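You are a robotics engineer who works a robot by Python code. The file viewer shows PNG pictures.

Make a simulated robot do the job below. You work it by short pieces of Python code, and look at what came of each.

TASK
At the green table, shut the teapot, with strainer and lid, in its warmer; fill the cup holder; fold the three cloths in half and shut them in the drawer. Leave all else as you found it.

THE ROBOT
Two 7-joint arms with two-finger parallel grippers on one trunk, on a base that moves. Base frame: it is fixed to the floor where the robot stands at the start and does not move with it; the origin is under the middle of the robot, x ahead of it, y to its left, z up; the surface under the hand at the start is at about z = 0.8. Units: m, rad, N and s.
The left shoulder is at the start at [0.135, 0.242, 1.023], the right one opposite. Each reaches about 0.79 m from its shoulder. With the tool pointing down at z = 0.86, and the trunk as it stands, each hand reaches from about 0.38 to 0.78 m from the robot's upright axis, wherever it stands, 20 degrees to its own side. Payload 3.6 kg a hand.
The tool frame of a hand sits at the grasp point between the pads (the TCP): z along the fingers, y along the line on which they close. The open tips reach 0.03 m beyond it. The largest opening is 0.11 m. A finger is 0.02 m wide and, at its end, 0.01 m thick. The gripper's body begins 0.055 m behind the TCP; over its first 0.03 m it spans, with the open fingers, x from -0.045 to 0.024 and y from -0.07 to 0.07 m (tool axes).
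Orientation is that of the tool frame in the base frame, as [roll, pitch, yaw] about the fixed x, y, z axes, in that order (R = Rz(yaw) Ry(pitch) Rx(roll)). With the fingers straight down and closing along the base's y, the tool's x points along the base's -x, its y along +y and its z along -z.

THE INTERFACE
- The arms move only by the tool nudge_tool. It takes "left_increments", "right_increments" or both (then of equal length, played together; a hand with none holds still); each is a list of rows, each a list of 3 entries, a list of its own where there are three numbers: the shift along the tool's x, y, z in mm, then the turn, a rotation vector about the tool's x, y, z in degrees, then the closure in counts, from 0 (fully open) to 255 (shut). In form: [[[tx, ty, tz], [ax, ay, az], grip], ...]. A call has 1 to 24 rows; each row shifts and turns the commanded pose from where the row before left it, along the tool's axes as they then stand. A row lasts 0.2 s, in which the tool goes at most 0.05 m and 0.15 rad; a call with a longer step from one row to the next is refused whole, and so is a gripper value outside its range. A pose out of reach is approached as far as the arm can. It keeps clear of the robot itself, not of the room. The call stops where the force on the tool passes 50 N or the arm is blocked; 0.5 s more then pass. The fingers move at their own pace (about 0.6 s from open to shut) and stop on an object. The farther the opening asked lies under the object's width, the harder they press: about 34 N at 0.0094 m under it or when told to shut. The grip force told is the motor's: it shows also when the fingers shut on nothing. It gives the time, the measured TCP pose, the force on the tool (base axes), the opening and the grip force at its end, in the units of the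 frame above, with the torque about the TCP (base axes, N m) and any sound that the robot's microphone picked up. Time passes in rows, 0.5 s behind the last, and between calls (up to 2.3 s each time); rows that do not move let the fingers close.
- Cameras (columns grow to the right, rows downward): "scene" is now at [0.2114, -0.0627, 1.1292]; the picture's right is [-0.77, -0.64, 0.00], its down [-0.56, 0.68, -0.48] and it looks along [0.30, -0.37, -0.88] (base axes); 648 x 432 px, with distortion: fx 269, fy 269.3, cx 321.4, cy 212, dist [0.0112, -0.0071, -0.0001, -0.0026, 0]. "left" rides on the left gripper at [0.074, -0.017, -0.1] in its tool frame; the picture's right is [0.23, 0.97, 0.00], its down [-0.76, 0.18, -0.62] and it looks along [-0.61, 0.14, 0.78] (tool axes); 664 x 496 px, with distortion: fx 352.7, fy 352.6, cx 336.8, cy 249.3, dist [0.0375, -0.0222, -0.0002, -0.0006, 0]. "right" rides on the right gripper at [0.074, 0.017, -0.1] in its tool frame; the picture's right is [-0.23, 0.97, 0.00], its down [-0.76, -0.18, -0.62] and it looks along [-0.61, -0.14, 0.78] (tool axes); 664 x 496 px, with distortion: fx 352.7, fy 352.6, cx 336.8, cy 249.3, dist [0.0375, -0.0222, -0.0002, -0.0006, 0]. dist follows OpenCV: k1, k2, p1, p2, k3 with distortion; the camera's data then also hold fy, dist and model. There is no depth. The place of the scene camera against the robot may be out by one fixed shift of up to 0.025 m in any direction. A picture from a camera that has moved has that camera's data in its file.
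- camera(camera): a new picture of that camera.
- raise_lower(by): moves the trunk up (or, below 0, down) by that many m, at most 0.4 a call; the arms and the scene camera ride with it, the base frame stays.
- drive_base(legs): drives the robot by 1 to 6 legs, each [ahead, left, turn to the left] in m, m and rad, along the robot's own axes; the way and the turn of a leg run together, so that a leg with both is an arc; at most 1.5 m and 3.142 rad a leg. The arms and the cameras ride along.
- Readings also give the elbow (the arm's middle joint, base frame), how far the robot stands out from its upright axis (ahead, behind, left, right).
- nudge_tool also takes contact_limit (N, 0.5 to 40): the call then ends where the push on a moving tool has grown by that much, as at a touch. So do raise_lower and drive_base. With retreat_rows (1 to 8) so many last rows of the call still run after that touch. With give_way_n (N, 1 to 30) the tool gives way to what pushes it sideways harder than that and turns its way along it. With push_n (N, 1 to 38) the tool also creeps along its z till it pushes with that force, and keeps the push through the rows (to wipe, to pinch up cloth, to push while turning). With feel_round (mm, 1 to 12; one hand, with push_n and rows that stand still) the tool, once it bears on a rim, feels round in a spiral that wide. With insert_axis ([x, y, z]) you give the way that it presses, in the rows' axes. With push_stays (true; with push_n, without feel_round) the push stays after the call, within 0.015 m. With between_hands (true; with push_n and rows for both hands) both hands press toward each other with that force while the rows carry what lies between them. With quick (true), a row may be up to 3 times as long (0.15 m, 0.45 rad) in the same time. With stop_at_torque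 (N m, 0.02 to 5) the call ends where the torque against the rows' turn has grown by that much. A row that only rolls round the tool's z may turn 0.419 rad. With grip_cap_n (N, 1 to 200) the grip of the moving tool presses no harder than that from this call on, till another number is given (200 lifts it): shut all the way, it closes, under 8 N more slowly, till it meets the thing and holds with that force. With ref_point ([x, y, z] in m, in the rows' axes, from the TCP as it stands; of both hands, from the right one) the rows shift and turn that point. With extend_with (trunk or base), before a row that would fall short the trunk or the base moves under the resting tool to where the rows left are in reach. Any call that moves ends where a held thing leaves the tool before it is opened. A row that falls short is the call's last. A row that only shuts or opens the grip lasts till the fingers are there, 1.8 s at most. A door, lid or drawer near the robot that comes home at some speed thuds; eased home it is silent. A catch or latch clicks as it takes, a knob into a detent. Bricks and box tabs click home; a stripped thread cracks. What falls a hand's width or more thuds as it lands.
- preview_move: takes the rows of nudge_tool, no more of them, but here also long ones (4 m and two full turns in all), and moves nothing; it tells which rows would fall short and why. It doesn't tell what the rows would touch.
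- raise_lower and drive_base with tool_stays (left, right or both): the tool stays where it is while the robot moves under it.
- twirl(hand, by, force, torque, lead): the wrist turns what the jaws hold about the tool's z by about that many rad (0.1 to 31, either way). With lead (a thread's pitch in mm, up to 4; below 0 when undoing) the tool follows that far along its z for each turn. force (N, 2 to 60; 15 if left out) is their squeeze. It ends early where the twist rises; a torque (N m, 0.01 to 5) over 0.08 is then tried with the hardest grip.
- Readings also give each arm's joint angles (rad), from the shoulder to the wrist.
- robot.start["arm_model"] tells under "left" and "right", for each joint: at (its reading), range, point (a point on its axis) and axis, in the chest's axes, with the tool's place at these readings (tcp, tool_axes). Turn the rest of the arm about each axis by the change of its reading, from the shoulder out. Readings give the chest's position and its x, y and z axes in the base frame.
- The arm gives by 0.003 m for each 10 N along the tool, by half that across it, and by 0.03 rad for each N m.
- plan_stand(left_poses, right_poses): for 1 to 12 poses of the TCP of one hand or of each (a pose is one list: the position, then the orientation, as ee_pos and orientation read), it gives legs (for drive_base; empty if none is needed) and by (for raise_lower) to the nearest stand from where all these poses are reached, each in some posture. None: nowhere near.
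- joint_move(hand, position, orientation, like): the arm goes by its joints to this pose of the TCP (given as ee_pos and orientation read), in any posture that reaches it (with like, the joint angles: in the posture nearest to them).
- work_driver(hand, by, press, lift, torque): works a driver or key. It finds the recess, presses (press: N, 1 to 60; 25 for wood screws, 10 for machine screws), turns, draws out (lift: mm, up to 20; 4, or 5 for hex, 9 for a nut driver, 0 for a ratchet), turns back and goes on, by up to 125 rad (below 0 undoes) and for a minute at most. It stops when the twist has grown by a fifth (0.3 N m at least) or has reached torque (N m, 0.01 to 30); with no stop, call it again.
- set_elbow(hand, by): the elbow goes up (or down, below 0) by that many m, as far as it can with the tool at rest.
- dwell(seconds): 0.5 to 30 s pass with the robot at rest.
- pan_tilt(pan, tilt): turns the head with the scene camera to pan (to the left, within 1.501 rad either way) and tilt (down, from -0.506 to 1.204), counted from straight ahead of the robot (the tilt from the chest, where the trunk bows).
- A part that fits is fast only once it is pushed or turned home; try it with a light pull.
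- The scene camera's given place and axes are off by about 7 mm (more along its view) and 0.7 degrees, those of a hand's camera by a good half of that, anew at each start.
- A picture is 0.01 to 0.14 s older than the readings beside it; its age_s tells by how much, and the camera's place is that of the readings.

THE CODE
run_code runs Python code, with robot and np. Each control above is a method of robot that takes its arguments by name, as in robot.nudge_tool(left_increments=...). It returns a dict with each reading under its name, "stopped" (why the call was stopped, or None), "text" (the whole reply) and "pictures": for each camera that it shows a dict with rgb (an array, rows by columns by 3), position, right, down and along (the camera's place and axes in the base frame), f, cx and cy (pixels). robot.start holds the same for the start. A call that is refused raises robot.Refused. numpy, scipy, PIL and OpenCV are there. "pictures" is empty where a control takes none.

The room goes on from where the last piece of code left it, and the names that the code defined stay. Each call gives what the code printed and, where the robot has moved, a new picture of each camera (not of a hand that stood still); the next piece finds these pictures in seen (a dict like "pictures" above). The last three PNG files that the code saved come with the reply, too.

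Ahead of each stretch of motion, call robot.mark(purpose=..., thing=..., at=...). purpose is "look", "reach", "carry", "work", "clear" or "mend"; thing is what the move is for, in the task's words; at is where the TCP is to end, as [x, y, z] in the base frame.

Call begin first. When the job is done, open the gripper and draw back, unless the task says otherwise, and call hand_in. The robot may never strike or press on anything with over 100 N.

Request:
begin()

```text
The code runs in /workdir/runs/start0.
time_s: 0.0
left_ee_pos: [0.4757, 0.0019, 0.9187]
left_orientation: [-3.138, 0.003, 3.136]
left_contact_force: [0.0, 0.0, 0.0]
left_moment: [0.0, 0.0, 0.0]
left_grip_width: 0.11
left_grasp_force: 0.1
left_joint angles: [2.142, 0.246, -1.564, 1.777, -1.955, 1.927, -2.236]
left_elbow: [0.4349, 0.289, 1.0981]
right_ee_pos: [0.433, -0.3726, 0.9398]
right_orientation: [3.138, 0.005, 3.136]
right_contact_force: [0.0, 0.0, 0.0]
right_moment: [0.0, 0.0, 0.0]
right_grip_width: 0.11
right_grasp_force: 0.1
right_joint angles: [0.258, 2.368, -0.016, 2.133, 2.611, -1.293, 0.784]
right_elbow: [0.1791, -0.4602, 1.2432]
trunk travel left (down, up): [-0.143, 0.62]
robot x, y, heading: [0.0031, 0.0007, 0.002]
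stands out: [0.53, 0.27, 0.34, 0.54]
chest position: [0.1165, -0.0003, 1.0292]
chest axes: [[0.9465, 0.0, -0.3226], [0.0, 1.0, 0.0002], [0.3226, -0.0001, 0.9465]]
head pan, tilt: [-0.881, 1.07]
at 0 s; pictures: scene, right, left
```

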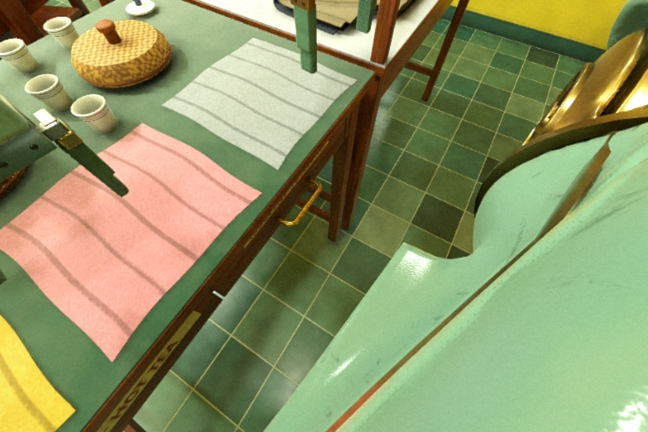

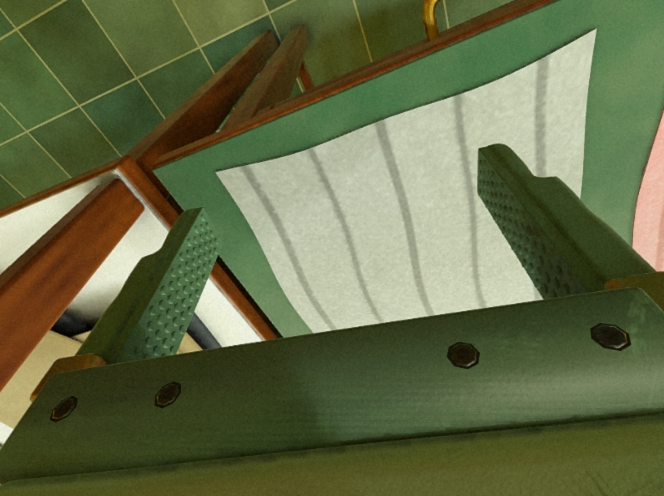

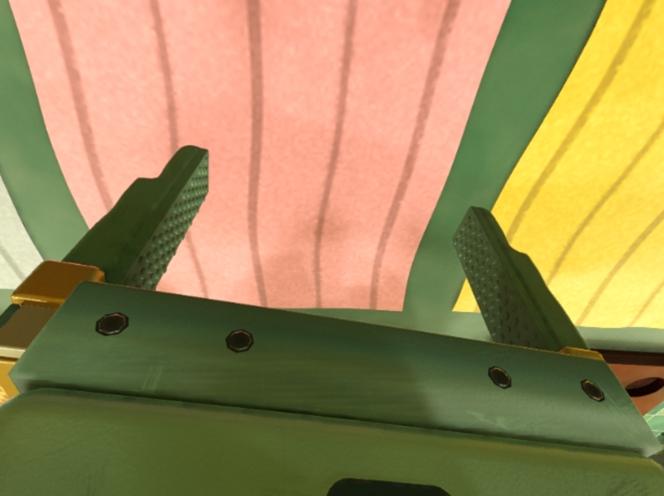

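```python
import numpy as np, cv2, json, pickle
from PIL import Image
print({k:(v if k not in('pictures',) else None) for k,v in robot.start.items()})
for k,p in robot.start['pictures'].items():
    print(k,{a:b for a,b in p.items() if a!='rgb'})
print([m for m in dir(robot) if not m.startswith('_')])
```

```text
{'stopped': None, 'text': 'time_s: 0.0\nleft_ee_pos: [0.4757, 0.0019, 0.9187]\nleft_orientation: [-3.138, 0.003, 3.136]\nleft_contact_force: [0.0, 0.0, 0.0]\nleft_moment: [0.0, 0.0, 0.0]\nleft_grip_width: 0.11\nleft_grasp_force: 0.1\nleft_joint angles: [2.142, 0.246, -1.564, 1.777, -1.955, 1.927, -2.236]\nleft_elbow: [0.4349, 0.289, 1.0981]\nright_ee_pos: [0.433, -0.3726, 0.9398]\nright_orientation: [3.138, 0.005, 3.136]\nright_contact_force: [0.0, 0.0, 0.0]\nright_moment: [0.0, 0.0, 0.0]\nright_grip_width: 0.11\nright_grasp_force: 0.1\nright_joint angles: [0.258, 2.368, -0.016, 2.133, 2.611, -1.293, 0.784]\nright_elbow: [0.1791, -0.4602, 1.2432]\ntrunk travel left (down, up): [-0.143, 0.62]\nrobot x, y, heading: [0.0031, 0.0007, 0.002]\nstands out: [0.53, 0.27, 0.34, 0.54]\nchest position: [0.1165, -0.0003, 1.0292]\nchest axes: [[0.9465, 0.0, -0.3226], [0.0, 1.0, 0.0002], [0.3226, -0.0001, 0.9465]]\nhead pan, tilt: [-0.881, 1.07]', 'time_s': 0.0, 'left_ee_pos': [0.4757, 0.0019, 0.9187], 'left_orientation': [-3.138, 0.003, 3.136], 'left_contact_force': [0.0, 0.0, 0.0], 'left_moment': [0.0, 0.0, 0.0], 'left_grip_width': 0.11, 'left_grasp_force': 0.1, 'left_joint angles': [2.142, 0.246, -1.564, 1.777, -1.955, 1.927, -2.236], 'left_elbow': [0.4349, 0.289, 1.0981], 'right_ee_pos': [0.433, -0.3726, 0.9398], 'right_orientation': [3.138, 0.005, 3.136], 'right_contact_force': [0.0, 0.0, 0.0], 'right_moment': [0.0, 0.0, 0.0], 'right_grip_width': 0.11, 'right_grasp_force':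 0.1, 'right_joint angles': [0.258, 2.368, -0.016, 2.133, 2.611, -1.293, 0.784], 'right_elbow': [0.1791, -0.4602, 1.2432], 'trunk travel left (down, up)': [-0.143, 0.62], 'robot x, y, heading': [0.0031, 0.0007, 0.002], 'stands out': [0.53, 0.27, 0.34, 0.54], 'chest position': [0.1165, -0.0003, 1.0292], 'chest axes': [[0.9465, 0.0, -0.3226], [0.0, 1.0, 0.0002], [0.3226, -0.0001, 0.9465]], 'head pan, tilt': [-0.881, 1.07], 'pictures': None, 'arm_model': {'left': {'at': [2.14134, 0.24609, -1.56434, 1.77709, -1.95512, 1.92754, -2.23664], 'range': [[-1.15192, 2.96706], [-0.40143, 2.56563], [-2.56563, 2.56563], [0.03491, 2.51327], [-2.86234, 2.86234], [-2.86234, 2.86234], [-3.00197, 3.00197]], 'point': [[0.0193, 0.1738, 0.0001], [0.0193, 0.2419, 0.0001], [0.0956, 0.2647, 0.0492], [0.2797, 0.2896, 0.1677], [0.3069, 0.1987, 0.186], [0.3128, 0.003, 0.1912], [0.3308, 0.0028, 0.1393]], 'axis': [[0.0, -1.0, 0.0001], [-0.5407, 0.0002, 0.8412], [-0.8159, -0.2436, -0.5244], [0.542, -0.0064, -0.8403], [-0.03, 0.9992, -0.027], [0.4832, 0.5338, 0.6939], [-0.3266, 0.004, 0.9452]], 'slides': [False, False, False, False, False, False, False], 'tcp': [0.3749, 0.0022, 0.0117], 'tool_axes': [[-0.9452, 0.0045, -0.3266], [0.0056, 1.0, -0.0023], [0.3266, -0.004, -0.9452]]}, 'right': {'at': [0.25848, 2.36841, -0.01588, 2.13332, 2.61101, -1.29364, 0.78383], 'range': [[-1.15192, 2.96706], [-0.40143, 2.56563], [-2.56563, 2.56563], [0.03491, 2.51327], [-2.86234, 2.86234], [-2.86234, 2.86234], [-3.00197, 3.00197]], 'point': [[0.0192, -0.1735, 0.0001], [0.0192, -0.2416, 0.0001], [0.0021, -0.3069, 0.0649], [-0.0097, -0.4598, 0.2232], [0.0854, -0.4437, 0.2292], [0.2652, -0.3727, 0.1976], [0.2832, -0.3725, 0.1456]], 'axis': [[0.0, -1.0, 0.0001], [-0.9666, 0.0, -0.2562], [-0.1834, -0.6983, 0.6919], [-0.1635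, 0.7157, 0.679], [0.9178, 0.3628, -0.1614], [0.7397, -0.6146, -0.274], [0.3289, 0.0031, -0.9444]], 'slides': [False, False, False, False, False, False, False], 'tcp': [0.3276, -0.3721, 0.0181], 'tool_axes': [[-0.9444, 0.0047, -0.3289], [0.0034, 1.0, 0.0044], [0.3289, 0.0031, -0.9444]]}}}
scene {'position': array([ 0.2114, -0.0627,  1.1292]), 'right': array([-7.722e-01, -6.354e-01,  4.000e-04]), 'down': array([-0.5579,  0.6776, -0.4792]), 'along': array([ 0.3042, -0.3702, -0.8777]), 'f': 269.0, 'cx': 321.4, 'cy': 212.0, 'fy': 269.3, 'dist': array([ 0.0112, -0.0071, -0.0001, -0.0026,  0.    ]), 'model': 'radial', 'age_s': 0.104}
right {'position': array([ 0.3591, -0.3561,  1.0393]), 'right': array([0.2311, 0.9729, 0.0059]), 'down': array([ 0.757 , -0.1837,  0.6271]), 'along': array([ 0.6112, -0.1405, -0.7789]), 'f': 352.7, 'cx': 336.8, 'cy': 249.3, 'fy': 352.6, 'dist': array([ 0.0375, -0.0222, -0.0002, -0.0006,  0.    ]), 'model': 'radial', 'age_s': 0.127}
left {'position': array([ 0.4007, -0.0154,  1.0186]), 'right': array([-0.2231,  0.9748, -0.0034]), 'down': array([0.7601, 0.1761, 0.6255]), 'along': array([ 0.6103,  0.1369, -0.7802]), 'f': 352.7, 'cx': 336.8, 'cy': 249.3, 'fy': 352.6, 'dist': array([ 0.0375, -0.0222, -0.0002, -0.0006,  0.    ]), 'model': 'radial', 'age_s': 0.106}
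['Refused', 'start']
at 0 s; pictures: none, as the robot has not moved
```

```python
from scipy.spatial.transform import Rotation as Rot
np.set_printoptions(precision=4,suppress=True,linewidth=150)
ST={'r':robot.start}
def upd(r):
    ST['r']=r
    if r.get('stopped'): print('STOPPED:',r['stopped'])
    return r
def K(p): return np.array([[p['f'],0,p['cx']],[0,p.get('fy',p['f']),p['cy']],[0,0,1.]])
def Rc(p): return np.array([p['right'],p['down'],p['along']]).T
def ray(p,uv):
    u=cv2.undistortPoints(np.array([[uv]],float),K(p),np.array(p['dist'],float))[0,0]
    d=Rc(p)@np.array([u[0],u[1],1.]); return d/np.linalg.norm(d)
def onz(p,uv,z):
    d=ray(p,uv); o=np.array(p['position']); return o+d*(z-o[2])/d[2]
def proj(p,X):
    X=np.atleast_2d(np.array(X,float)); Y=(X-np.array(p['position']))@Rc(p)
    uv,_=cv2.projectPoints(Y,np.zeros(3),np.zeros(3),K(p),np.array(p['dist'],float))
    return uv[:,0,:].squeeze()
def tri(obs):
    A=np.zeros((3,3));b=np.zeros(3)
    for p,uv in obs:
        d=ray(p,uv);M=np.eye(3)-np.outer(d,d);A+=M;b+=M@np.array(p['position'])
    X=np.linalg.solve(A,b)
    return X,[np.round(proj(p,X)-np.array(uv),1) for p,uv in obs]
def show(p,name='a',box=None,s=2,pts=None,grid=True):
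    im=p['rgb'] if isinstance(p,dict) else p
    H,W=im.shape[:2]
    x0,y0,x1,y1=box if box else (0,0,W,H)
    c=cv2.resize(np.ascontiguousarray(im[y0:y1,x0:x1]),None,fx=s,fy=s,interpolation=cv2.INTER_CUBIC)
    if grid:
        st=50 if s<3 else (20 if s<6 else 10)
        for x in range((x0+st-1)//st*st,x1,st):
            X=int((x-x0+.5)*s);cv2.line(c,(X,0),(X,8),(255,255,0),1);cv2.putText(c,str(x),(X+2,18),0,0.4,(255,255,0),1)
            for y in range((y0+st-1)//st*st,y1,st):
                Y=int((y-y0+.5)*s); cv2.circle(c,(X,Y),1,(0,255,255),-1)
        for y in range((y0+st-1)//st*st,y1,st):
            Y=int((y-y0+.5)*s);cv2.line(c,(0,Y),(8,Y),(255,255,0),1);cv2.putText(c,str(y),(10,Y+4),0,0.4,(255,255,0),1)
    if pts is not None:
        for u in np.atleast_2d(pts):
            if np.all(np.abs(u)<1e4): cv2.circle(c,(int((u[0]-x0+.5)*s),int((u[1]-y0+.5)*s)),2,(255,0,255),-1)
    Image.fromarray(c).save(name+'.png')
def cam(c):
    r=robot.camera(camera=c); return r['pictures'][c]
P={}
P['s0']=robot.start['pictures']['scene'];P['l0']=robot.start['pictures']['left'];P['r0']=robot.start['pictures']['right']
robot.mark(purpose='look',thing='green table',at=robot.start['left_ee_pos'])
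r=upd(robot.pan_tilt(pan=0.0,tilt=0.45)); print(r['text'])
P['s1']=cam('scene'); show(P['s1'],'a')
```

```text
time_s: 1.6
left_ee_pos: [0.4756, 0.0018, 0.9187]
left_orientation: [-3.138, 0.003, 3.136]
left_contact_force: [0.0, -0.1, -0.3]
left_moment: [0.02, 0.01, 0.0]
left_grip_width: 0.11
left_grasp_force: 0.1
left_joint angles: [2.142, 0.246, -1.564, 1.777, -1.955, 1.927, -2.236]
left_elbow: [0.4349, 0.289, 1.0981]
right_ee_pos: [0.4329, -0.3729, 0.9397]
right_orientation: [3.138, 0.005, 3.136]
right_contact_force: [-0.1, 0.1, 0.2]
right_moment: [-0.02, 0.0, 0.01]
right_grip_width: 0.11
right_grasp_force: 0.0
right_joint angles: [0.258, 2.368, -0.017, 2.133, 2.611, -1.295, 0.784]
right_elbow: [0.1791, -0.4602, 1.2432]
trunk travel left (down, up): [-0.143, 0.62]
robot x, y, heading: [0.0031, 0.0007, 0.002]
stands out: [0.53, 0.27, 0.34, 0.54]
chest position: [0.1165, -0.0003, 1.0292]
chest axes: [[0.9465, 0.0, -0.3226], [0.0, 1.0, 0.0002], [0.3226, -0.0001, 0.9465]]
head pan, tilt: [0.0, 0.45]
at 2 s; pictures: scene, a.png
```

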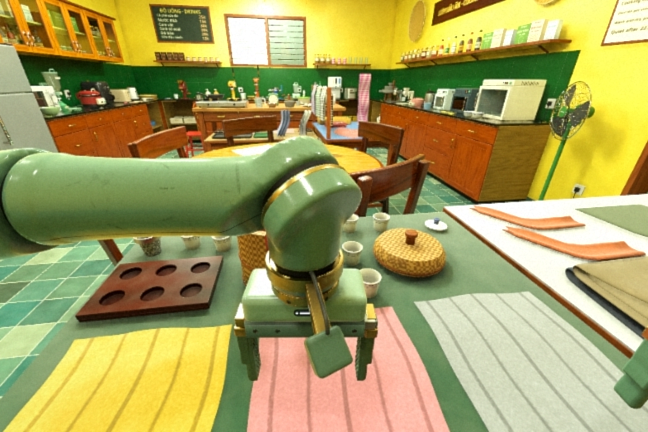

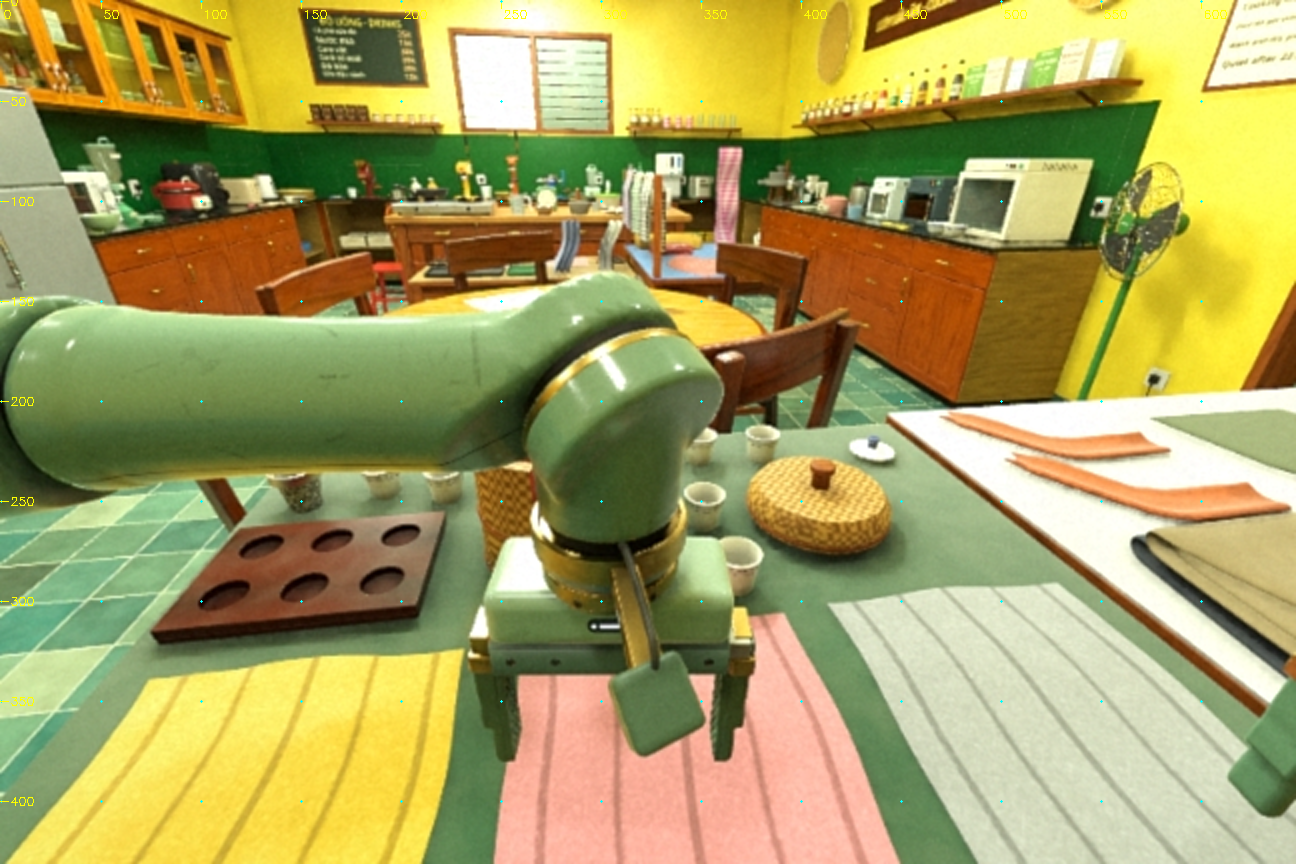

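```python
p=P['s1'];print({a:b for a,b in p.items() if a!='rgb'})
for n,uv in dict(strainer=(150,254),cupL1=(192,248),cupL2=(223,250),holderFL=(78,320),holderFR=(208,307),holderBR=(222,260),holderBL=(120,266),warmL=(243,282),cup3=(370,295),cup4=(352,263),cup5=(351,230),cup6=(381,229),wl=(410,262),tl=(436,228),y1=(74,340),y2=(230,325),g1=(415,302),g2=(529,292),p2=(391,307),tabBR=(440,212),tabBL=(135,246)).items():
    print(n,onz(p,uv,0.8))
show(p,'a',(60,190,460,340),3)
show(P['s0'],'b',None,2)
```

```text
{'position': array([ 0.2817, -0.0001,  1.1941]), 'right': array([ 0.0001, -1.    , -0.0002]), 'down': array([-0.4364,  0.0001, -0.8998]), 'along': array([ 0.8998,  0.0002, -0.4364]), 'f': 269.0, 'cx': 321.4, 'cy': 212.0, 'fy': 269.3, 'dist': array([ 0.0112, -0.0071, -0.0001, -0.0026,  0.    ]), 'model': 'radial', 'age_s': 0.127}
strainer [0.8513 0.4326 0.8   ]
cupL1 [0.8783 0.3389 0.8   ]
cupL2 [0.8687 0.255  0.8   ]
holderFL [0.6421 0.444  0.8   ]
holderFR [0.6728 0.2194 0.8   ]
holderBR [0.8253 0.2432 0.8   ]
holderBL [0.8023 0.4748 0.8   ]
warmL [0.7447 0.1708 0.8   ]
cup3 [ 0.7043 -0.0999  0.8   ]
cup4 [ 0.8124 -0.0739  0.8   ]
cup5 [ 0.9726 -0.0873  0.8   ]
cup6 [ 0.9786 -0.1772  0.8   ]
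wl [ 0.8163 -0.2153  0.8   ]
tl [ 0.9846 -0.3431  0.8   ]
y1 [0.5996 0.4165 0.8   ]
y2 [0.6298 0.1638 0.8   ]
g1 [ 0.6849 -0.1863  0.8   ]
g2 [ 0.713 -0.433  0.8  ]
p2 [ 0.6717 -0.1355  0.8   ]
tabBR [ 1.0941 -0.3986  0.8   ]
tabBL [0.8882 0.4929 0.8   ]
at 2 s; pictures: a.png, b.png
```

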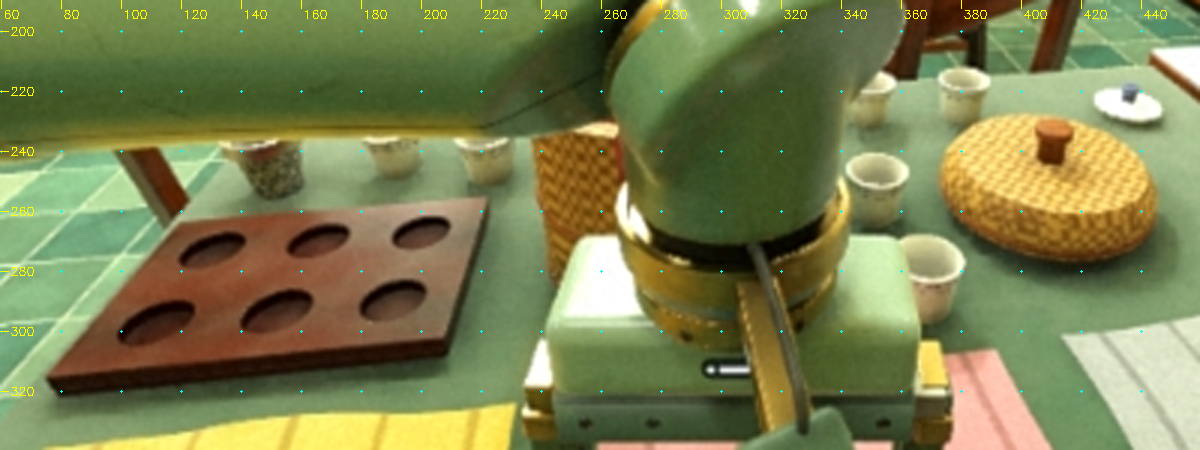

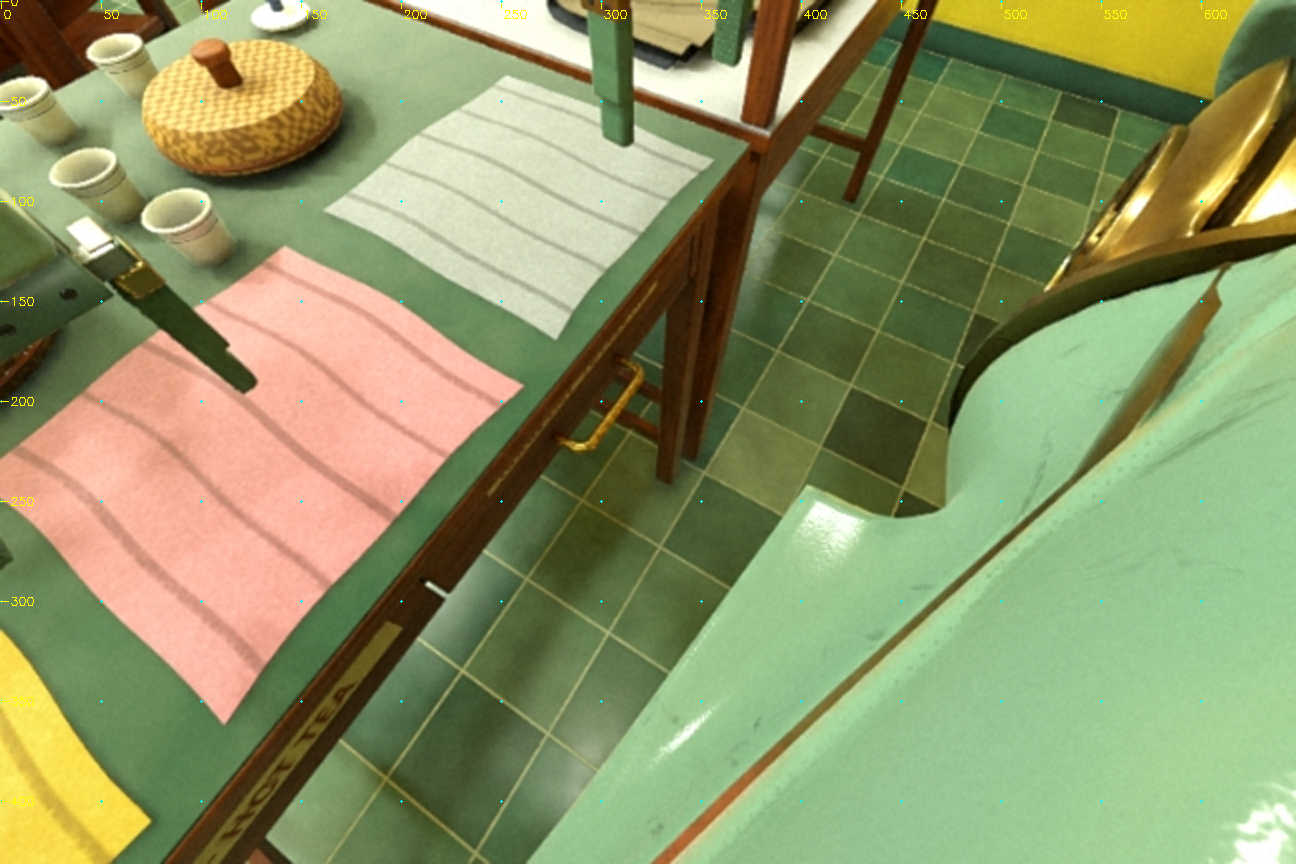

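```python
from scipy.spatial.transform import Slerp
from scipy.interpolate import PchipInterpolator
def pose(h,r=None):
    r=r or ST['r']
    return np.array(r[h+'_ee_pos'],float), Rot.from_euler('xyz',r[h+'_orientation']).as_matrix()
def eul(R): return Rot.from_matrix(R).as_euler('xyz')
def Rz(a): return Rot.from_euler('z',a,degrees=True).as_matrix()
def Ry(a): return Rot.from_euler('y',a,degrees=True).as_matrix()
def Rx(a): return Rot.from_euler('x',a,degrees=True).as_matrix()
RD=np.diag([-1.,1,-1])
def down(yaw=0,tilt=0,roll=0):
    # tilt>0: fingers lean forward (away from robot) ; roll about heading axis
    return Rz(yaw)@Rx(roll)@Ry(-tilt)@RD
GR={'left':0,'right':0}
def g_of(w): return int(round(np.clip(255*(1-w/0.11),0,255)))
def path_pts(p0,R0,wps,vmax=0.04,wmax=0.12,n=None,ease=True,blend=0.03):
    # wps: list of (pos,R) ; returns list of poses, rounded corners
    Ps=[np.array(p0,float)]+[np.array(w[0],float) for w in wps]
    Rs=[R0]
    for w in wps: Rs.append(w[1] if (len(w)>1 and w[1] is not None) else Rs[-1])
    cost=[max(np.linalg.norm(Ps[i+1]-Ps[i])/vmax,Rot.from_matrix(Rs[i].T@Rs[i+1]).magnitude()/wmax,1e-3) for i in range(len(Ps)-1)]
    T=np.r_[0,np.cumsum(cost)]
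    sl=Slerp(T,Rot.from_matrix(np.array(Rs)))
    Pa=np.array(Ps)
    def lin(t): 
        t=np.clip(t,0,T[-1]); return np.array([np.interp(t,T,Pa[:,k]) for k in range(3)])
    b=blend/vmax
    def pos(t):
        w=min(b,t,T[-1]-t)
        if w<=1e-6 or len(Ps)==2: return lin(t)
        return np.mean([lin(t+x) for x in np.linspace(-w,w,9)],axis=0)
    if n is None: n=int(np.ceil(T[-1]+(2 if ease else 0)))
    n=max(n,1)
    wts=np.ones(n)
    if ease and n>=5: wts[0]=wts[-1]=0.3; wts[1]=wts[-2]=0.7
    elif ease and n>=3: wts[0]=wts[-1]=0.5
    ts=np.cumsum(wts)/wts.sum()*T[-1]; ts[-1]=T[-1]
    return [(pos(t),sl(min(t,T[-1])).as_matrix()) for t in ts],ts,T
def rows_of(p0,R0,pts,grips):
    rows=[];p,R=np.array(p0),R0
    for (q,Q),g in zip(pts,grips):
        rows.append([[float(x) for x in R.T@(q-p)*1000],[float(x) for x in Rot.from_matrix(R.T@Q).as_rotvec(degrees=True)],int(g)])
        p,R=q,Q
    return rows
def mk(h,wps,grip=None,gat=0.0,n=None,start=None,**kw):
    p0,R0=start if start else pose(h)
    pts,ts,T=path_pts(p0,R0,wps,n=n,**kw)
    g0=GR[h]; g1=g0 if grip is None else grip
    gs=[g1 if (i+1)/len(pts)>gat else g0 for i in range(len(pts))]
    return rows_of(p0,R0,pts,gs)
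def brief(r,hs=('left','right')):
    for h in hs:
        print(h,'pos',r[h+'_ee_pos'],'rpy',r[h+'_orientation'],'F',r[h+'_contact_force'],'M',r[h+'_moment'],'w',r[h+'_grip_width'],'gf',r[h+'_grasp_force'],'elb',r[h+'_elbow'],'q',r[h+'_joint angles'])
    known=('time_s','left_','right_','trunk travel','stands out','chest axes','head pan')
    print(' | '.join(l for l in r['text'].split('\n') if not l.startswith(known)),'| t',r['time_s'])
def run(left=None,right=None,quiet=False,**kw):
    n=len(left if left is not None else right)
    k=int(np.ceil(n/24)); sz=int(np.ceil(n/k))
    for i in range(0,n,sz):
        a={}
        if left is not None: a['left_increments']=left[i:i+sz]
        if right is not None: a['right_increments']=right[i:i+sz]
        r=upd(robot.nudge_tool(**a,**kw))
        if left is not None: GR['left']=a['left_increments'][-1][2]
        if right is not None: GR['right']=a['right_increments'][-1][2]
        if r.get('stopped'): break
    if not quiet: brief(r,[h for h,x in(('left',left),('right',right)) if x is not None])
    return r
def go(h,wps,grip=None,gat=0.0,n=None,vmax=0.04,wmax=0.12,blend=0.03,ease=True,**kw):
    return run(**{h:mk(h,wps,grip,gat,n,vmax=vmax,wmax=wmax,blend=blend,ease=ease)},**kw)
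def prev(h,wps,start=None):
    p0,R0=start if start else pose(h)
    pts=[];R=R0
    for w in wps:
        R=w[1] if len(w)>1 and w[1] is not None else R
        pts.append((np.array(w[0],float),R))
    r=robot.preview_move(**{h+'_increments':rows_of(p0,R0,pts,[GR[h]]*len(pts))}); print(r['text']); return r
prev('left',[((0.50,0.42,0.98),down(0))])
for x,y in((0.85,0.43),(0.98,-0.34),(0.98,-0.1),(0.8,0.1)):
  for t in (0,30):
    h='left' if y>0 else 'right'
    print(x,y,t,robot.plan_stand(**{h+'_poses':[[x,y,0.84]+list(eul(down(0,t)))]})['text'])
```

```text
left hand would fall short: row 1 (row 1: joint 1, 7 at its end (1 is at the shoulder); short by 0.091 m and 0.0 rad; another posture of the arm reaches the last pose; with extend_with the robot looks for a place from which the rows are in reach)
0.85 0.43 0 legs: [[0.225, 0.075, 0.0], [0.0, 0.0, -0.524]]
by: 0.1
0.85 0.43 30 legs: [[0.225, 0.075, 0.0]]
by: 0.1
0.98 -0.34 0 legs: [[0.225, -0.225, 0.0], [0.0, 0.0, 1.047]]
by: 0.1
0.98 -0.34 30 legs: [[0.225, -0.075, 0.0], [0.0, 0.0, 0.524]]
by: 0.1
0.98 -0.1 0 legs: [[0.225, -0.075, 0.0], [0.0, 0.0, 1.047]]
by: 0.1
0.98 -0.1 30 legs: [[0.225, 0.0, 0.0], [0.0, 0.0, 0.524]]
by: 0.1
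0.8 0.1 0 legs: [[0.15, -0.075, 0.0], [0.0, 0.0, -0.262]]
by: 0.0
0.8 0.1 30 legs: [[0.0, 0.0, -0.262]]
by: -0.1
at 2 s; pictures: scene
```

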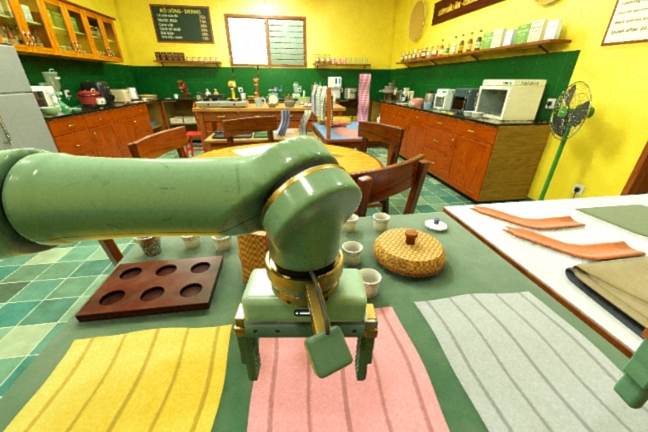

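```python
from scipy.optimize import least_squares
AM=robot.start['arm_model']
def chest(r=None):
    r=r or ST['r']; return np.array(r['chest position']),np.array(r['chest axes']).T
def rodr(a,t):
    a=np.array(a)/np.linalg.norm(a);Kx=np.array([[0,-a[2],a[1]],[a[2],0,-a[0]],[-a[1],a[0],0]]);return np.eye(3)+np.sin(t)*Kx+(1-np.cos(t))*Kx@Kx
def fk(h,q,ch=None,full=False):
    m=AM[h];c,C=ch if ch else chest()
    R=np.eye(3);t=np.zeros(3);pts=[];axs=[]
    for i in range(7):
        pt=np.array(m['point'][i]);pts.append(c+C@(R@pt+t));axs.append(C@R@np.array(m['axis'][i]))
        Ri=rodr(m['axis'][i],q[i]-m['at'][i]);t=R@(pt-Ri@pt)+t;R=R@Ri
    p=c+C@(R@np.array(m['tcp'])+t);Rt=C@R@np.array(m['tool_axes']).T
    return (p,Rt,np.array(pts),np.array(axs)) if full else (p,Rt)
for h in('left','right'):
    p,R,pts,_=fk(h,ST['r'][h+'_joint angles'],full=True);print(p,eul(R),pose(h)[0]);print(pts)
LO=np.array(AM['left']['range'])[:,0];HI=np.array(AM['left']['range'])[:,1]
def ik(h,p,R,q0,ch=None,it=60,center=0.0):
    q=np.array(q0,float)
    for k in range(it):
        pp,RR,pts,axs=fk(h,q,ch,True)
        e=np.r_[p-pp,0.3*cv2.Rodrigues(R@RR.T)[0].ravel()]
        if np.linalg.norm(e)<3e-4 and (center==0 or k>25): break
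        J=np.vstack([np.cross(axs,pp-pts).T,0.3*axs.T])
        act=np.ones(7)
        for _ in range(3):
            Ja=J*act; Ji=Ja.T@np.linalg.inv(Ja@Ja.T+1e-4*np.eye(6)); dq=Ji@e
            if center:
                u=(q-(LO+HI)/2)/((HI-LO)/2); dq+=(np.eye(7)-Ji@Ja)@(-center*u**5*act)
            bad=((q<=LO+0.03)&(dq<0))|((q>=HI-0.03)&(dq>0))
            if not (bad&(act>0)).any(): break
            act[bad]=0
        dq*=min(1,0.3/max(np.abs(dq).max(),1e-9)); q=np.clip(q+dq,LO+0.03,HI-0.03)
    return q,np.linalg.norm(e)
rng=np.random.default_rng(0)
def iks(h,p,R,ch=None,n=40):
    out=[]
    for i in range(n):
        q,e=ik(h,np.array(p),R,rng.uniform(LO,HI),ch,it=80,center=0.3)
        if e<2e-3 and all(np.abs(q-o).max()>0.5 for o in out): out.append(q)
    return out
for q in iks('left',(0.5,0.42,0.98),down(0)): print(q,fk('left',q,full=True)[2][3])
print('right')
for q in iks('right',(0.5,-0.42,0.98),down(0)): print(q,fk('right',q,full=True)[2][3])
```

```text
[0.4752 0.0017 0.9197] [-3.1371  0.0051  3.1373] [0.4756 0.0018 0.9187]
[[0.1348 0.1735 1.0231]
 [0.1348 0.2416 1.0231]
 [0.2228 0.2644 1.045 ]
 [0.4353 0.2893 1.098 ]
 [0.4669 0.1984 1.1065]
 [0.4742 0.0027 1.1096]
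 [0.4745 0.0024 1.0547]]
[ 0.4321 -0.3728  0.9402] [3.1389 0.0048 3.1364] [ 0.4329 -0.3729  0.9397]
[[ 0.1347 -0.1738  1.0231]
 [ 0.1347 -0.2419  1.0231]
 [ 0.1395 -0.3072  1.0899]
 [ 0.1794 -0.4602  1.2434]
 [ 0.2714 -0.4442  1.2183]
 [ 0.4313 -0.3734  1.1302]
 [ 0.4315 -0.3732  1.0752]]
[ 2.5026 -0.3714  1.8471  1.7373 -1.5771 -1.7546 -0.7126] [0.3869 0.1545 1.1875]
[-0.2859  1.9694  0.8329  1.7381 -1.9253  2.0792  2.891 ] [0.232  0.5208 1.127 ]
[-0.0027  2.1697  0.3596  1.7391  2.6611 -1.7476  0.8817] [0.2205 0.4935 1.1886]
[ 2.0586 -0.3714  1.2945  1.7372  0.4588  2.3869  0.8223] [0.4305 0.1545 1.079 ]
[ 2.3737  1.251  -1.6864  1.7388  2.684  -2.394   1.4168] [0.248  0.5286 1.0776]
[ 2.3628  1.2512 -1.6723  1.7382 -2.2774  2.4025  2.7412] [0.2484 0.5286 1.0767]
[ 2.5034 -0.3714  1.8477  1.7373  0.4806  1.7541  1.3463] [0.3868 0.1545 1.1877]
[ 2.0589 -0.3714  1.2951  1.7372 -0.8822 -2.386  -0.5185] [0.4305 0.1545 1.0791]
right
[ 2.0543 -0.3714  1.2885  1.7375  0.4552  2.3962  0.8153] [ 0.4307 -0.1548  1.0778]
[ 2.4158  1.2477 -1.7384  1.7385  2.6763 -2.368   1.3963] [ 0.2469 -0.5287  1.0813]
[-0.0463  2.1167  0.4506  1.739   2.6441 -1.8217  0.9481] [ 0.2224 -0.502   1.1743]
[ 0.0799  2.5121 -0.0232  1.7383 -1.0533  1.3884  2.8336] [ 0.2248 -0.4261  1.26  ]
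[ 2.3188  1.2511 -1.6175  1.7382 -2.3076  2.4302  2.7255] [ 0.25   -0.529   1.0731]
[ 2.6027 -0.3405  1.9731  1.7379 -1.7194 -1.6378 -0.7027] [ 0.3731 -0.1631  1.2106]
[ 2.5088 -0.3714  1.8542  1.7376  0.4788  1.7485  1.3523] [ 0.386  -0.1548  1.1889]
[-0.3546  1.9485  0.9278  1.7385 -1.9812  2.1313  2.8743] [ 0.2346 -0.5233  1.1181]
[ 2.055  -0.3714  1.2895  1.7375 -0.8732 -2.3948 -0.5127] [ 0.4307 -0.1548  1.078 ]
at 2 s; pictures: none, as the robot has not moved
```

```python
r=upd(robot.pan_tilt(pan=0.0,tilt=1.2)); 
P['s2']=cam('scene'); show(P['s2'],'a');print({a:b for a,b in P['s2'].items() if a!='rgb'})
```

```text
{'position': array([ 0.228 , -0.0001,  1.1197]), 'right': array([ 0.0002, -1.    , -0.0002]), 'down': array([-0.9316, -0.0002, -0.3634]), 'along': array([ 0.3634,  0.0002, -0.9316]), 'f': 269.0, 'cx': 321.4, 'cy': 212.0, 'fy': 269.3, 'dist': array([ 0.0112, -0.0071, -0.0001, -0.0026,  0.    ]), 'model': 'radial', 'age_s': 0.128}
at 3 s; pictures: scene, a.png
```

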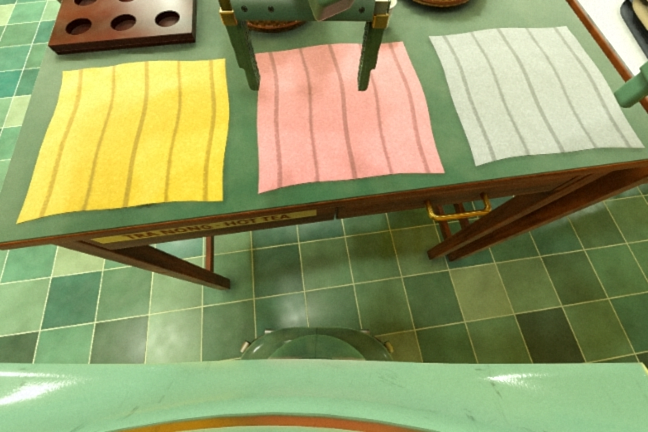

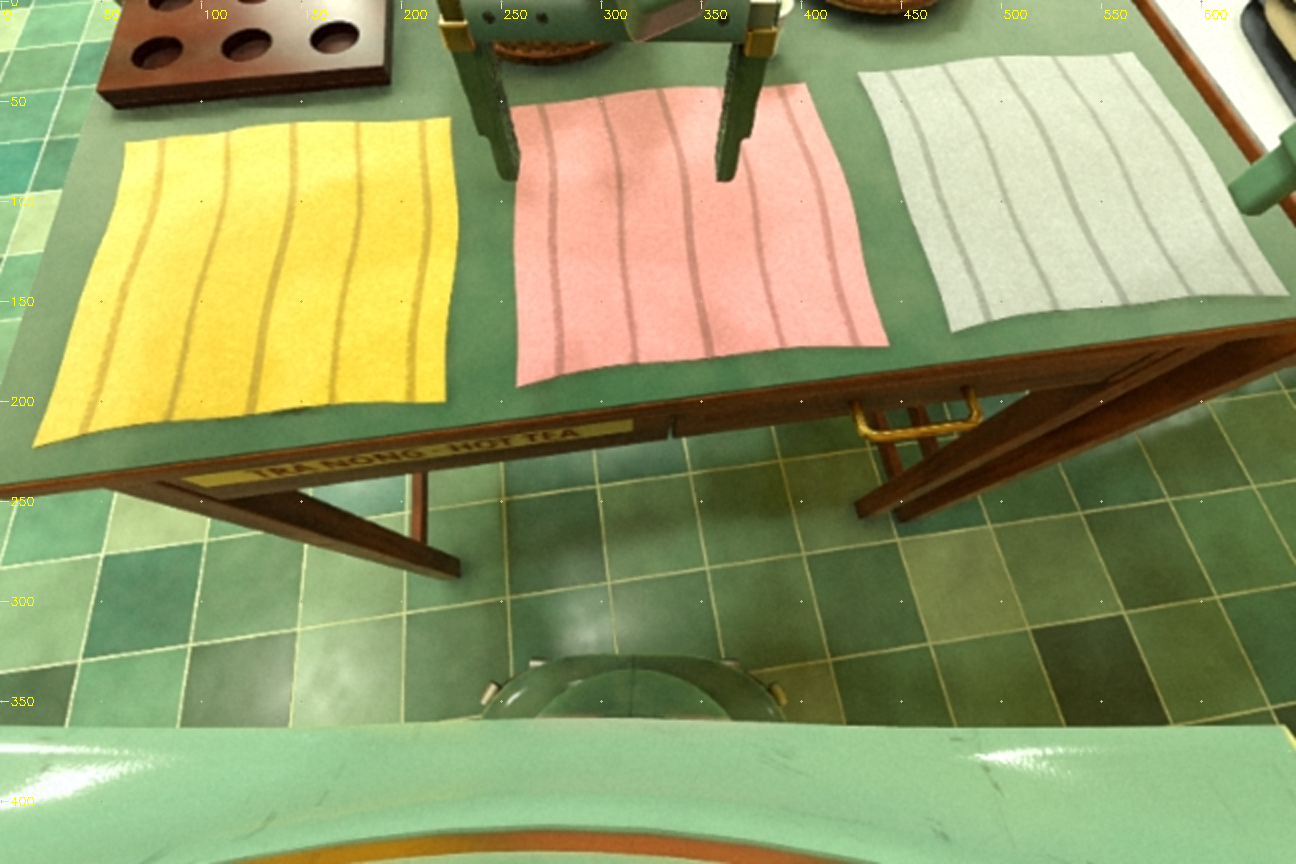

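```python
s0,s1,s2=P['s0'],P['s1'],P['s2']
print(tri([(s0,(162,105)),(s1,(414.5,302)),(s2,(429,36.5))]))
print(tri([(s0,(252.5,38)),(s1,(529,292)),(s2,(567,26))]))
print(tri([(s0,(142,123)),(s1,(392,307)),(s2,(402.5,41.5))]))
print('grey near R',tri([(s0,(356,80)),(s2,(644,147)),(P['r0'],(216,171))]))
print('grey near L',tri([(s0,(278,169.5)),(s2,(475.5,165.5)),(P['r0'],(597,29))]))
print('yel far R',tri([(s1,(230.5,325)),(s2,(225,58.5)),(P['l0'],(453,311))]))
print('pink far L',tri([(s2,(256,53)),(P['l0'],(404,311))]))
for uv in [(0,243),(200,219),(400,192),(640,160)]: print('edge',onz(s2,uv,0.8))
print('corner',onz(s0,(375,72),0.8))
for uv in [(40,68),(0,190)]: print('left edge',onz(s2,uv,0.8))
print('legs',onz(s2,(230,288),0),onz(s2,(430,259),0))
for z in(0.1,0.2,0.3,0.6,0.8): print('base front',onz(s2,(320,328),z), onz(s2,(320,360),z))
print('handle',tri([(s0,(290,224)),(s2,(434,218))]),tri([(s0,(321,187)),(s2,(489,212))]))
```

```text
(array([ 0.7081, -0.1971,  0.7772]), [array([0.6, 0.9]), array([0.5, 0. ]), array([-0.3, -1. ])])
(array([ 0.7308, -0.4538,  0.7828]), [array([0.5, 0.6]), array([1.2, 0.3]), array([-1.2, -1.2])])
(array([ 0.6918, -0.1458,  0.7797]), [array([0.6, 1. ]), array([ 0.6, -0. ]), array([-0.4, -1.1])])
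grey near R (array([ 0.4585, -0.4716,  0.7923]), [array([0.8, 1. ]), array([ 0.8, -0.9]), array([1.1, 1.3])])
grey near L (array([ 0.4239, -0.2151,  0.7977]), [array([-0.7,  1.3]), array([ 1.6, -1. ]), array([-0.9, -0.8])])
yel far R (array([0.6638, 0.176 , 0.7605]), [array([1.5, 0.4]), array([-0.4,  2.2]), array([1.3, 4.2])])
pink far L (array([0.647 , 0.1096, 0.786 ]), [array([1.2, 1.8]), array([1.4, 2.9])])
edge [0.3123 0.3883 0.8   ]
edge [0.3432 0.1525 0.8   ]
edge [ 0.3809 -0.1034  0.8   ]
edge [ 0.43   -0.4432  0.8   ]
corner [ 0.4414 -0.5069  0.8   ]
left edge [0.5991 0.4479 0.8   ]
left edge [0.3834 0.4189 0.8   ]
legs [0.3378 0.3662 0.    ] [ 0.454  -0.4548  0.    ]
base front [0.1931 0.0044 0.1   ] [0.0952 0.004  0.1   ]
base front [0.1966 0.004  0.2   ] [0.1082 0.0036 0.2   ]
base front [0.2    0.0035 0.3   ] [0.1213 0.0032 0.3   ]
base front [0.2102 0.0022 0.6   ] [0.1603 0.002  0.6   ]
base front [0.2171 0.0013 0.8   ] [0.1864 0.0012 0.8   ]
handle (array([ 0.3836, -0.1878,  0.7021]), [array([0.9, 1.6]), array([ 0.6, -1.8])]) (array([ 0.3995, -0.292 ,  0.6854]), [array([0.5, 0.9]), array([ 0.4, -1.1])])
at 3 s; pictures: none, as the robot has not moved
```

```python
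def sim(h,wps,q0=None,ch=None,start=None,center=0.1,verbose=True):
    q=np.array(q0 if q0 is not None else ST['r'][h+'_joint angles'])
    p0,R0=start if start else fk(h,q,ch)
    pts,_,_=path_pts(p0,R0,wps,ease=False)
    worst=0;mm=9
    for p,R in pts:
        q,e=ik(h,p,R,q,ch,it=30,center=center);worst=max(worst,e);mm=min(mm,np.min(np.minimum(q-LO,HI-q)))
    if verbose: print(h,'err %.4f margin %.2f'%(worst,mm),q,'elb',fk(h,q,ch,True)[2][3])
    return q,worst,mm
for tgt,yaw,t in [((0.55,0.42,0.98),0,0),((0.55,0.42,0.98),30,0),((0.55,0.42,0.98),-30,0),((0.55,0.42,0.98),0,30),((0.58,0.42,1.0),20,30),((0.58,0.42,1.0),-20,30),((0.58,0.45,1.0),0,45)]:
    print(tgt,yaw,t);sim('left',[(tgt,down(yaw,t))]);prev('left',[(tgt,down(yaw,t))])
```

```text
(0.55, 0.42, 0.98) 0 0
left err 0.0703 margin 0.03 [ 2.9165  0.9807 -2.5356  1.7916 -1.6952  1.6436 -2.972 ] elb [0.2536 0.4916 1.17  ]
left hand would fall short: row 1 (row 1: joint 7 at its end (1 is at the shoulder); short by 0.113 m and 0.0 rad; another posture of the arm reaches the last pose; with extend_with the robot looks for a place from which the rows are in reach)
(0.55, 0.42, 0.98) 30 0
left err 0.0001 margin 0.03 [ 2.5344  1.0818 -1.9901  1.5212 -2.0431  2.1572 -2.9677] elb [0.2787 0.5045 1.1146]
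every row is in reach
(0.55, 0.42, 0.98) -30 0
left err 0.1541 margin 0.03 [ 2.9371  0.9664 -2.5356  2.0642 -1.8202  1.4697 -2.972 ] elb [0.2524 0.4889 1.1755]
left hand would fall short: row 1 (row 1: joint 7 at its end (1 is at the shoulder); short by 0.198 m and 0.244 rad; another posture of the arm reaches the last pose; with extend_with the robot looks for a place from which the rows are in reach)
(0.55, 0.42, 0.98) 0 30
left err 0.0092 margin 0.03 [ 2.9371  1.3337 -2.3555  1.9667 -2.0236  1.5035 -2.972 ] elb [0.1999 0.54   1.0931]
every row is in reach
(0.58, 0.42, 1.0) 20 30
left err 0.0000 margin 0.22 [ 2.4477  1.2327 -1.7797  1.8423 -2.314   1.8287 -2.7868] elb [0.2492 0.5264 1.086 ]
every row is in reach
(0.58, 0.42, 1.0) -20 30
left err 0.0793 margin 0.03 [ 2.9371  1.1891 -2.4676  1.9481 -1.8795  1.1931 -2.972 ] elb [0.222  0.5243 1.1262]
left hand would fall short: row 1 (row 1: joint 1, 7 at its end (1 is at the shoulder); short by 0.119 m and 0.175 rad; another posture of the arm reaches the last pose; with extend_with the robot looks for a place from which the rows are in reach)
(0.58, 0.45, 1.0) 0 45
left err 0.0026 margin 0.03 [ 2.9371  1.4419 -2.3285  1.9338 -2.0942  1.2802 -2.972 ] elb [0.1831 0.5482 1.0656]
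every row is in reach
at 3 s; pictures: scene
```

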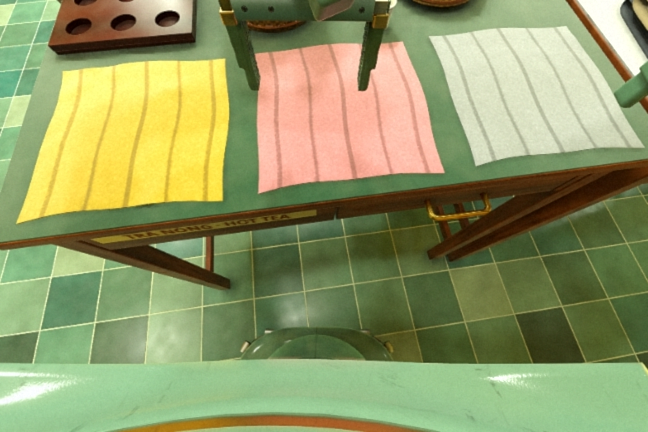

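```python
robot.mark(purpose='reach',thing='strainer',at=[0.57,0.42,0.99])
go('left',[((0.57,0.42,0.99),down(20,25))])
r=upd(robot.pan_tilt(pan=0.0,tilt=0.62))
P['s3']=cam('scene');P['l3']=cam('left');show(P['s3'],'a',(60,100,480,300),3);show(P['l3'],'b',None,2)
```

```text
left pos [0.5694, 0.421, 0.9904] rpy [3.142, 0.435, -2.792] F [-0.2, -0.1, -0.2] M [0.0, -0.04, -0.02] w 0.11 gf 0.0 elb [0.2479, 0.5271, 1.0861] q [2.456, 1.234, -1.796, 1.824, -2.271, 1.887, -2.838]
left joints allow a turn about the tool's z of: [0.175, -6.109] | robot x, y, heading: [0.0031, 0.0007, 0.002] | chest position: [0.1164, -0.0001, 1.0292] | t 6.1
at 7 s; pictures: scene, left, a.png, b.png
```

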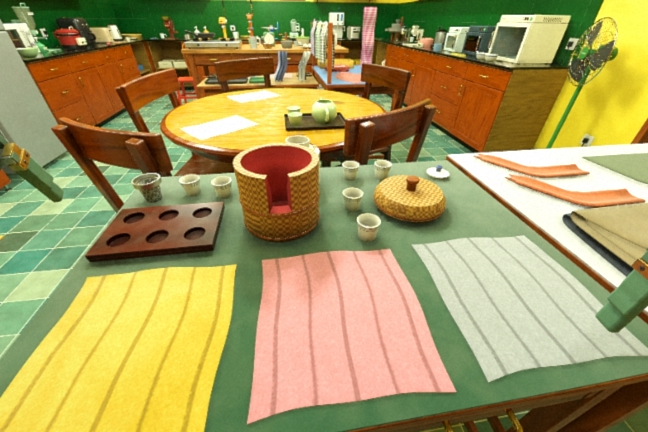

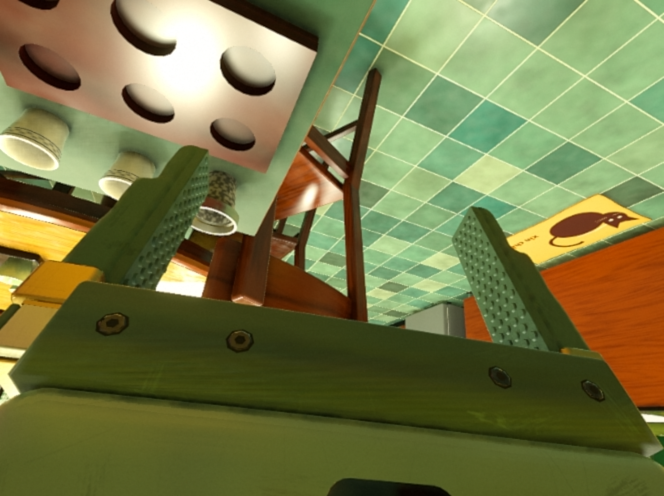

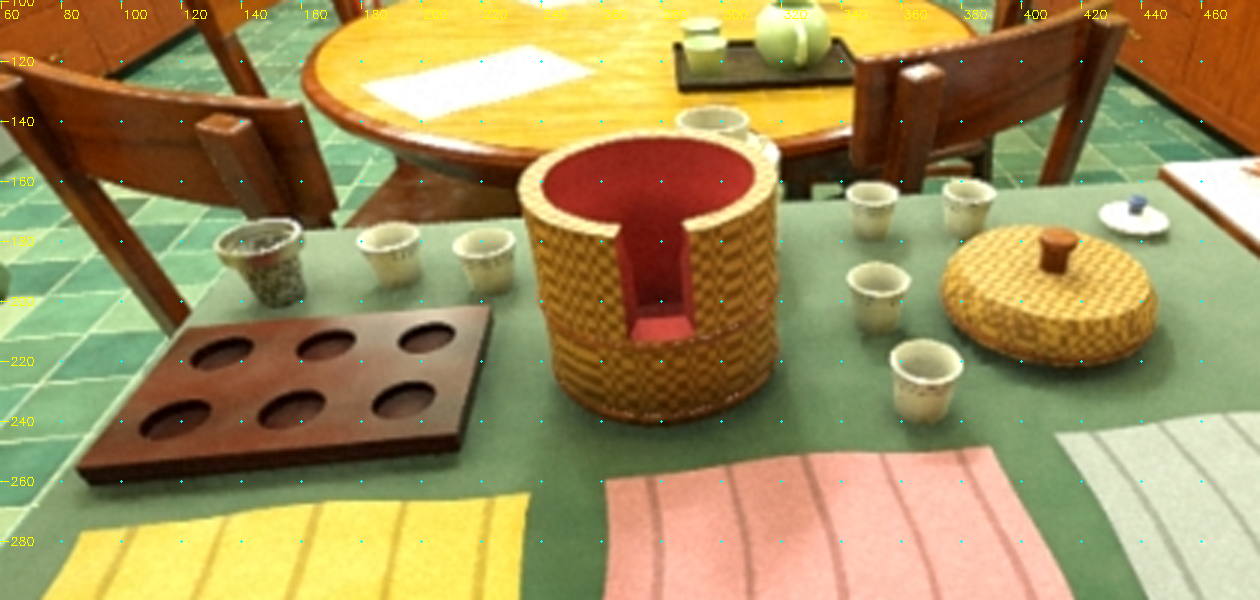

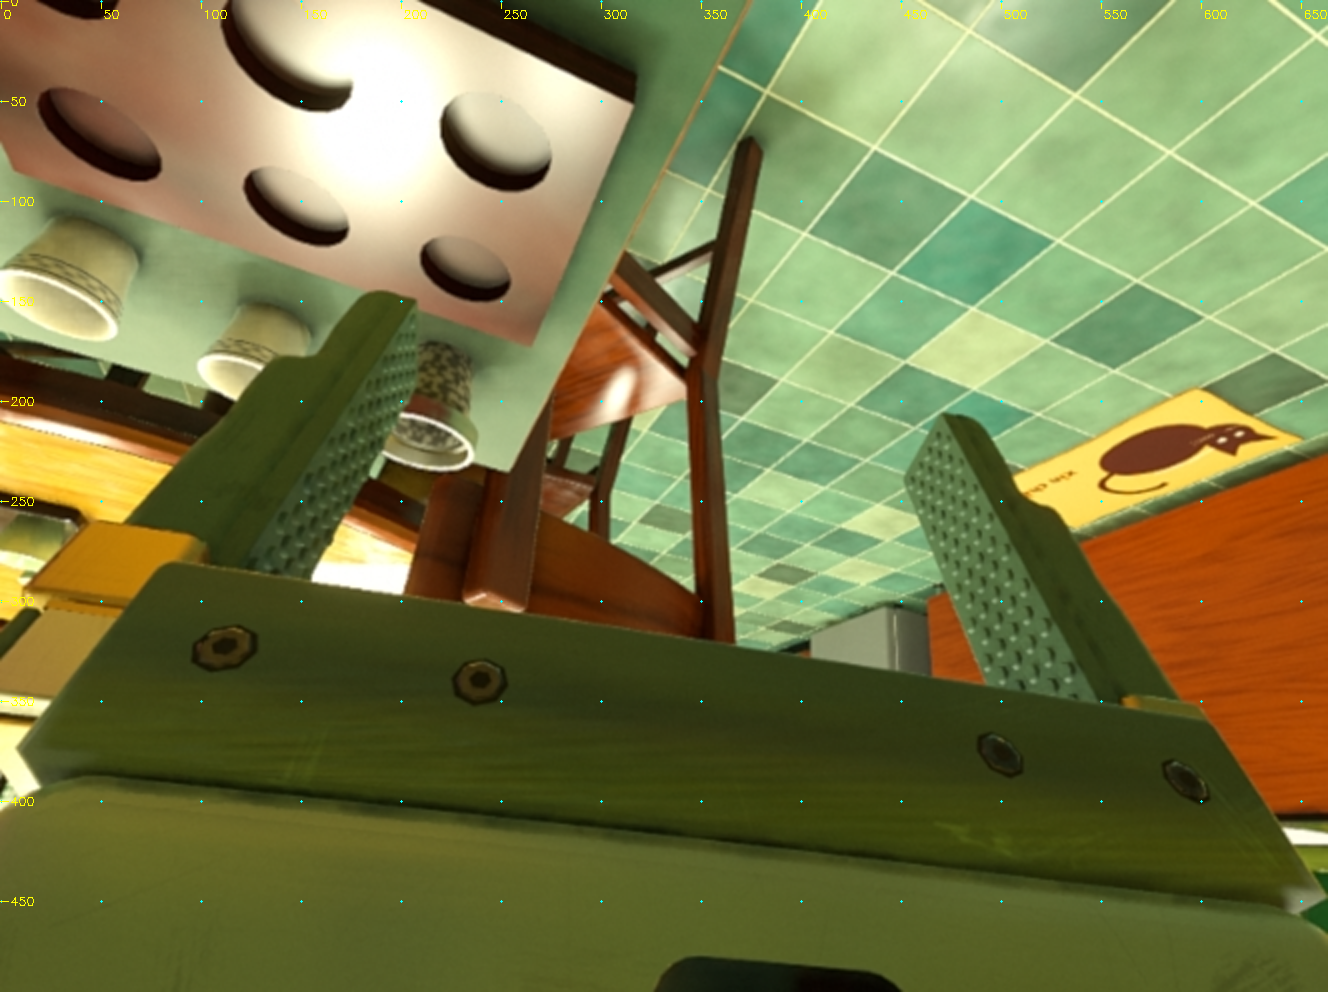

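```python
s3,l3=P['s3'],P['l3']
def avg(c,n=6):
    ps=[cam(c) for _ in range(n)];p=dict(ps[0]);p['rgb']=np.mean([q['rgb'].astype(float) for q in ps],0).round().astype(np.uint8);return p
s3=P['s3']=avg('scene')
show(s3,'a',(220,120,340,250),8)
show(s3,'b',(330,150,460,250),8)
show(s3,'c',(80,160,240,270),7)
print('holder FL top',tri([(s3,(86,255)),(s2,(48.5,46)),(l3,(316.5,51))]))
print('holder BL top',tri([(s3,(121,208)),(l3,(265,173))]))
print('holder BR top',tri([(s3,(224,202)),(l3,(7,85))]))
print('table BL',tri([(s3,(141,178)),(l3,(255,236))]))
```

```text
holder FL top (array([0.6188, 0.417 , 0.8281]), [array([-0.2,  2.9]), array([-1.1, -3.2]), array([-0.,  2.])])
holder BL top (array([0.7547, 0.4336, 0.8368]), [array([-0.3,  1.8]), array([-1.8,  3.6])])
holder BR top (array([0.7946, 0.2255, 0.8276]), [array([-0. ,  1.2]), array([-1.2,  3.2])])
table BL (array([0.9102, 0.4783, 0.8252]), [array([0.2, 1.7]), array([-1. ,  3.1])])
at 7 s; pictures: a.png, b.png, c.png
```

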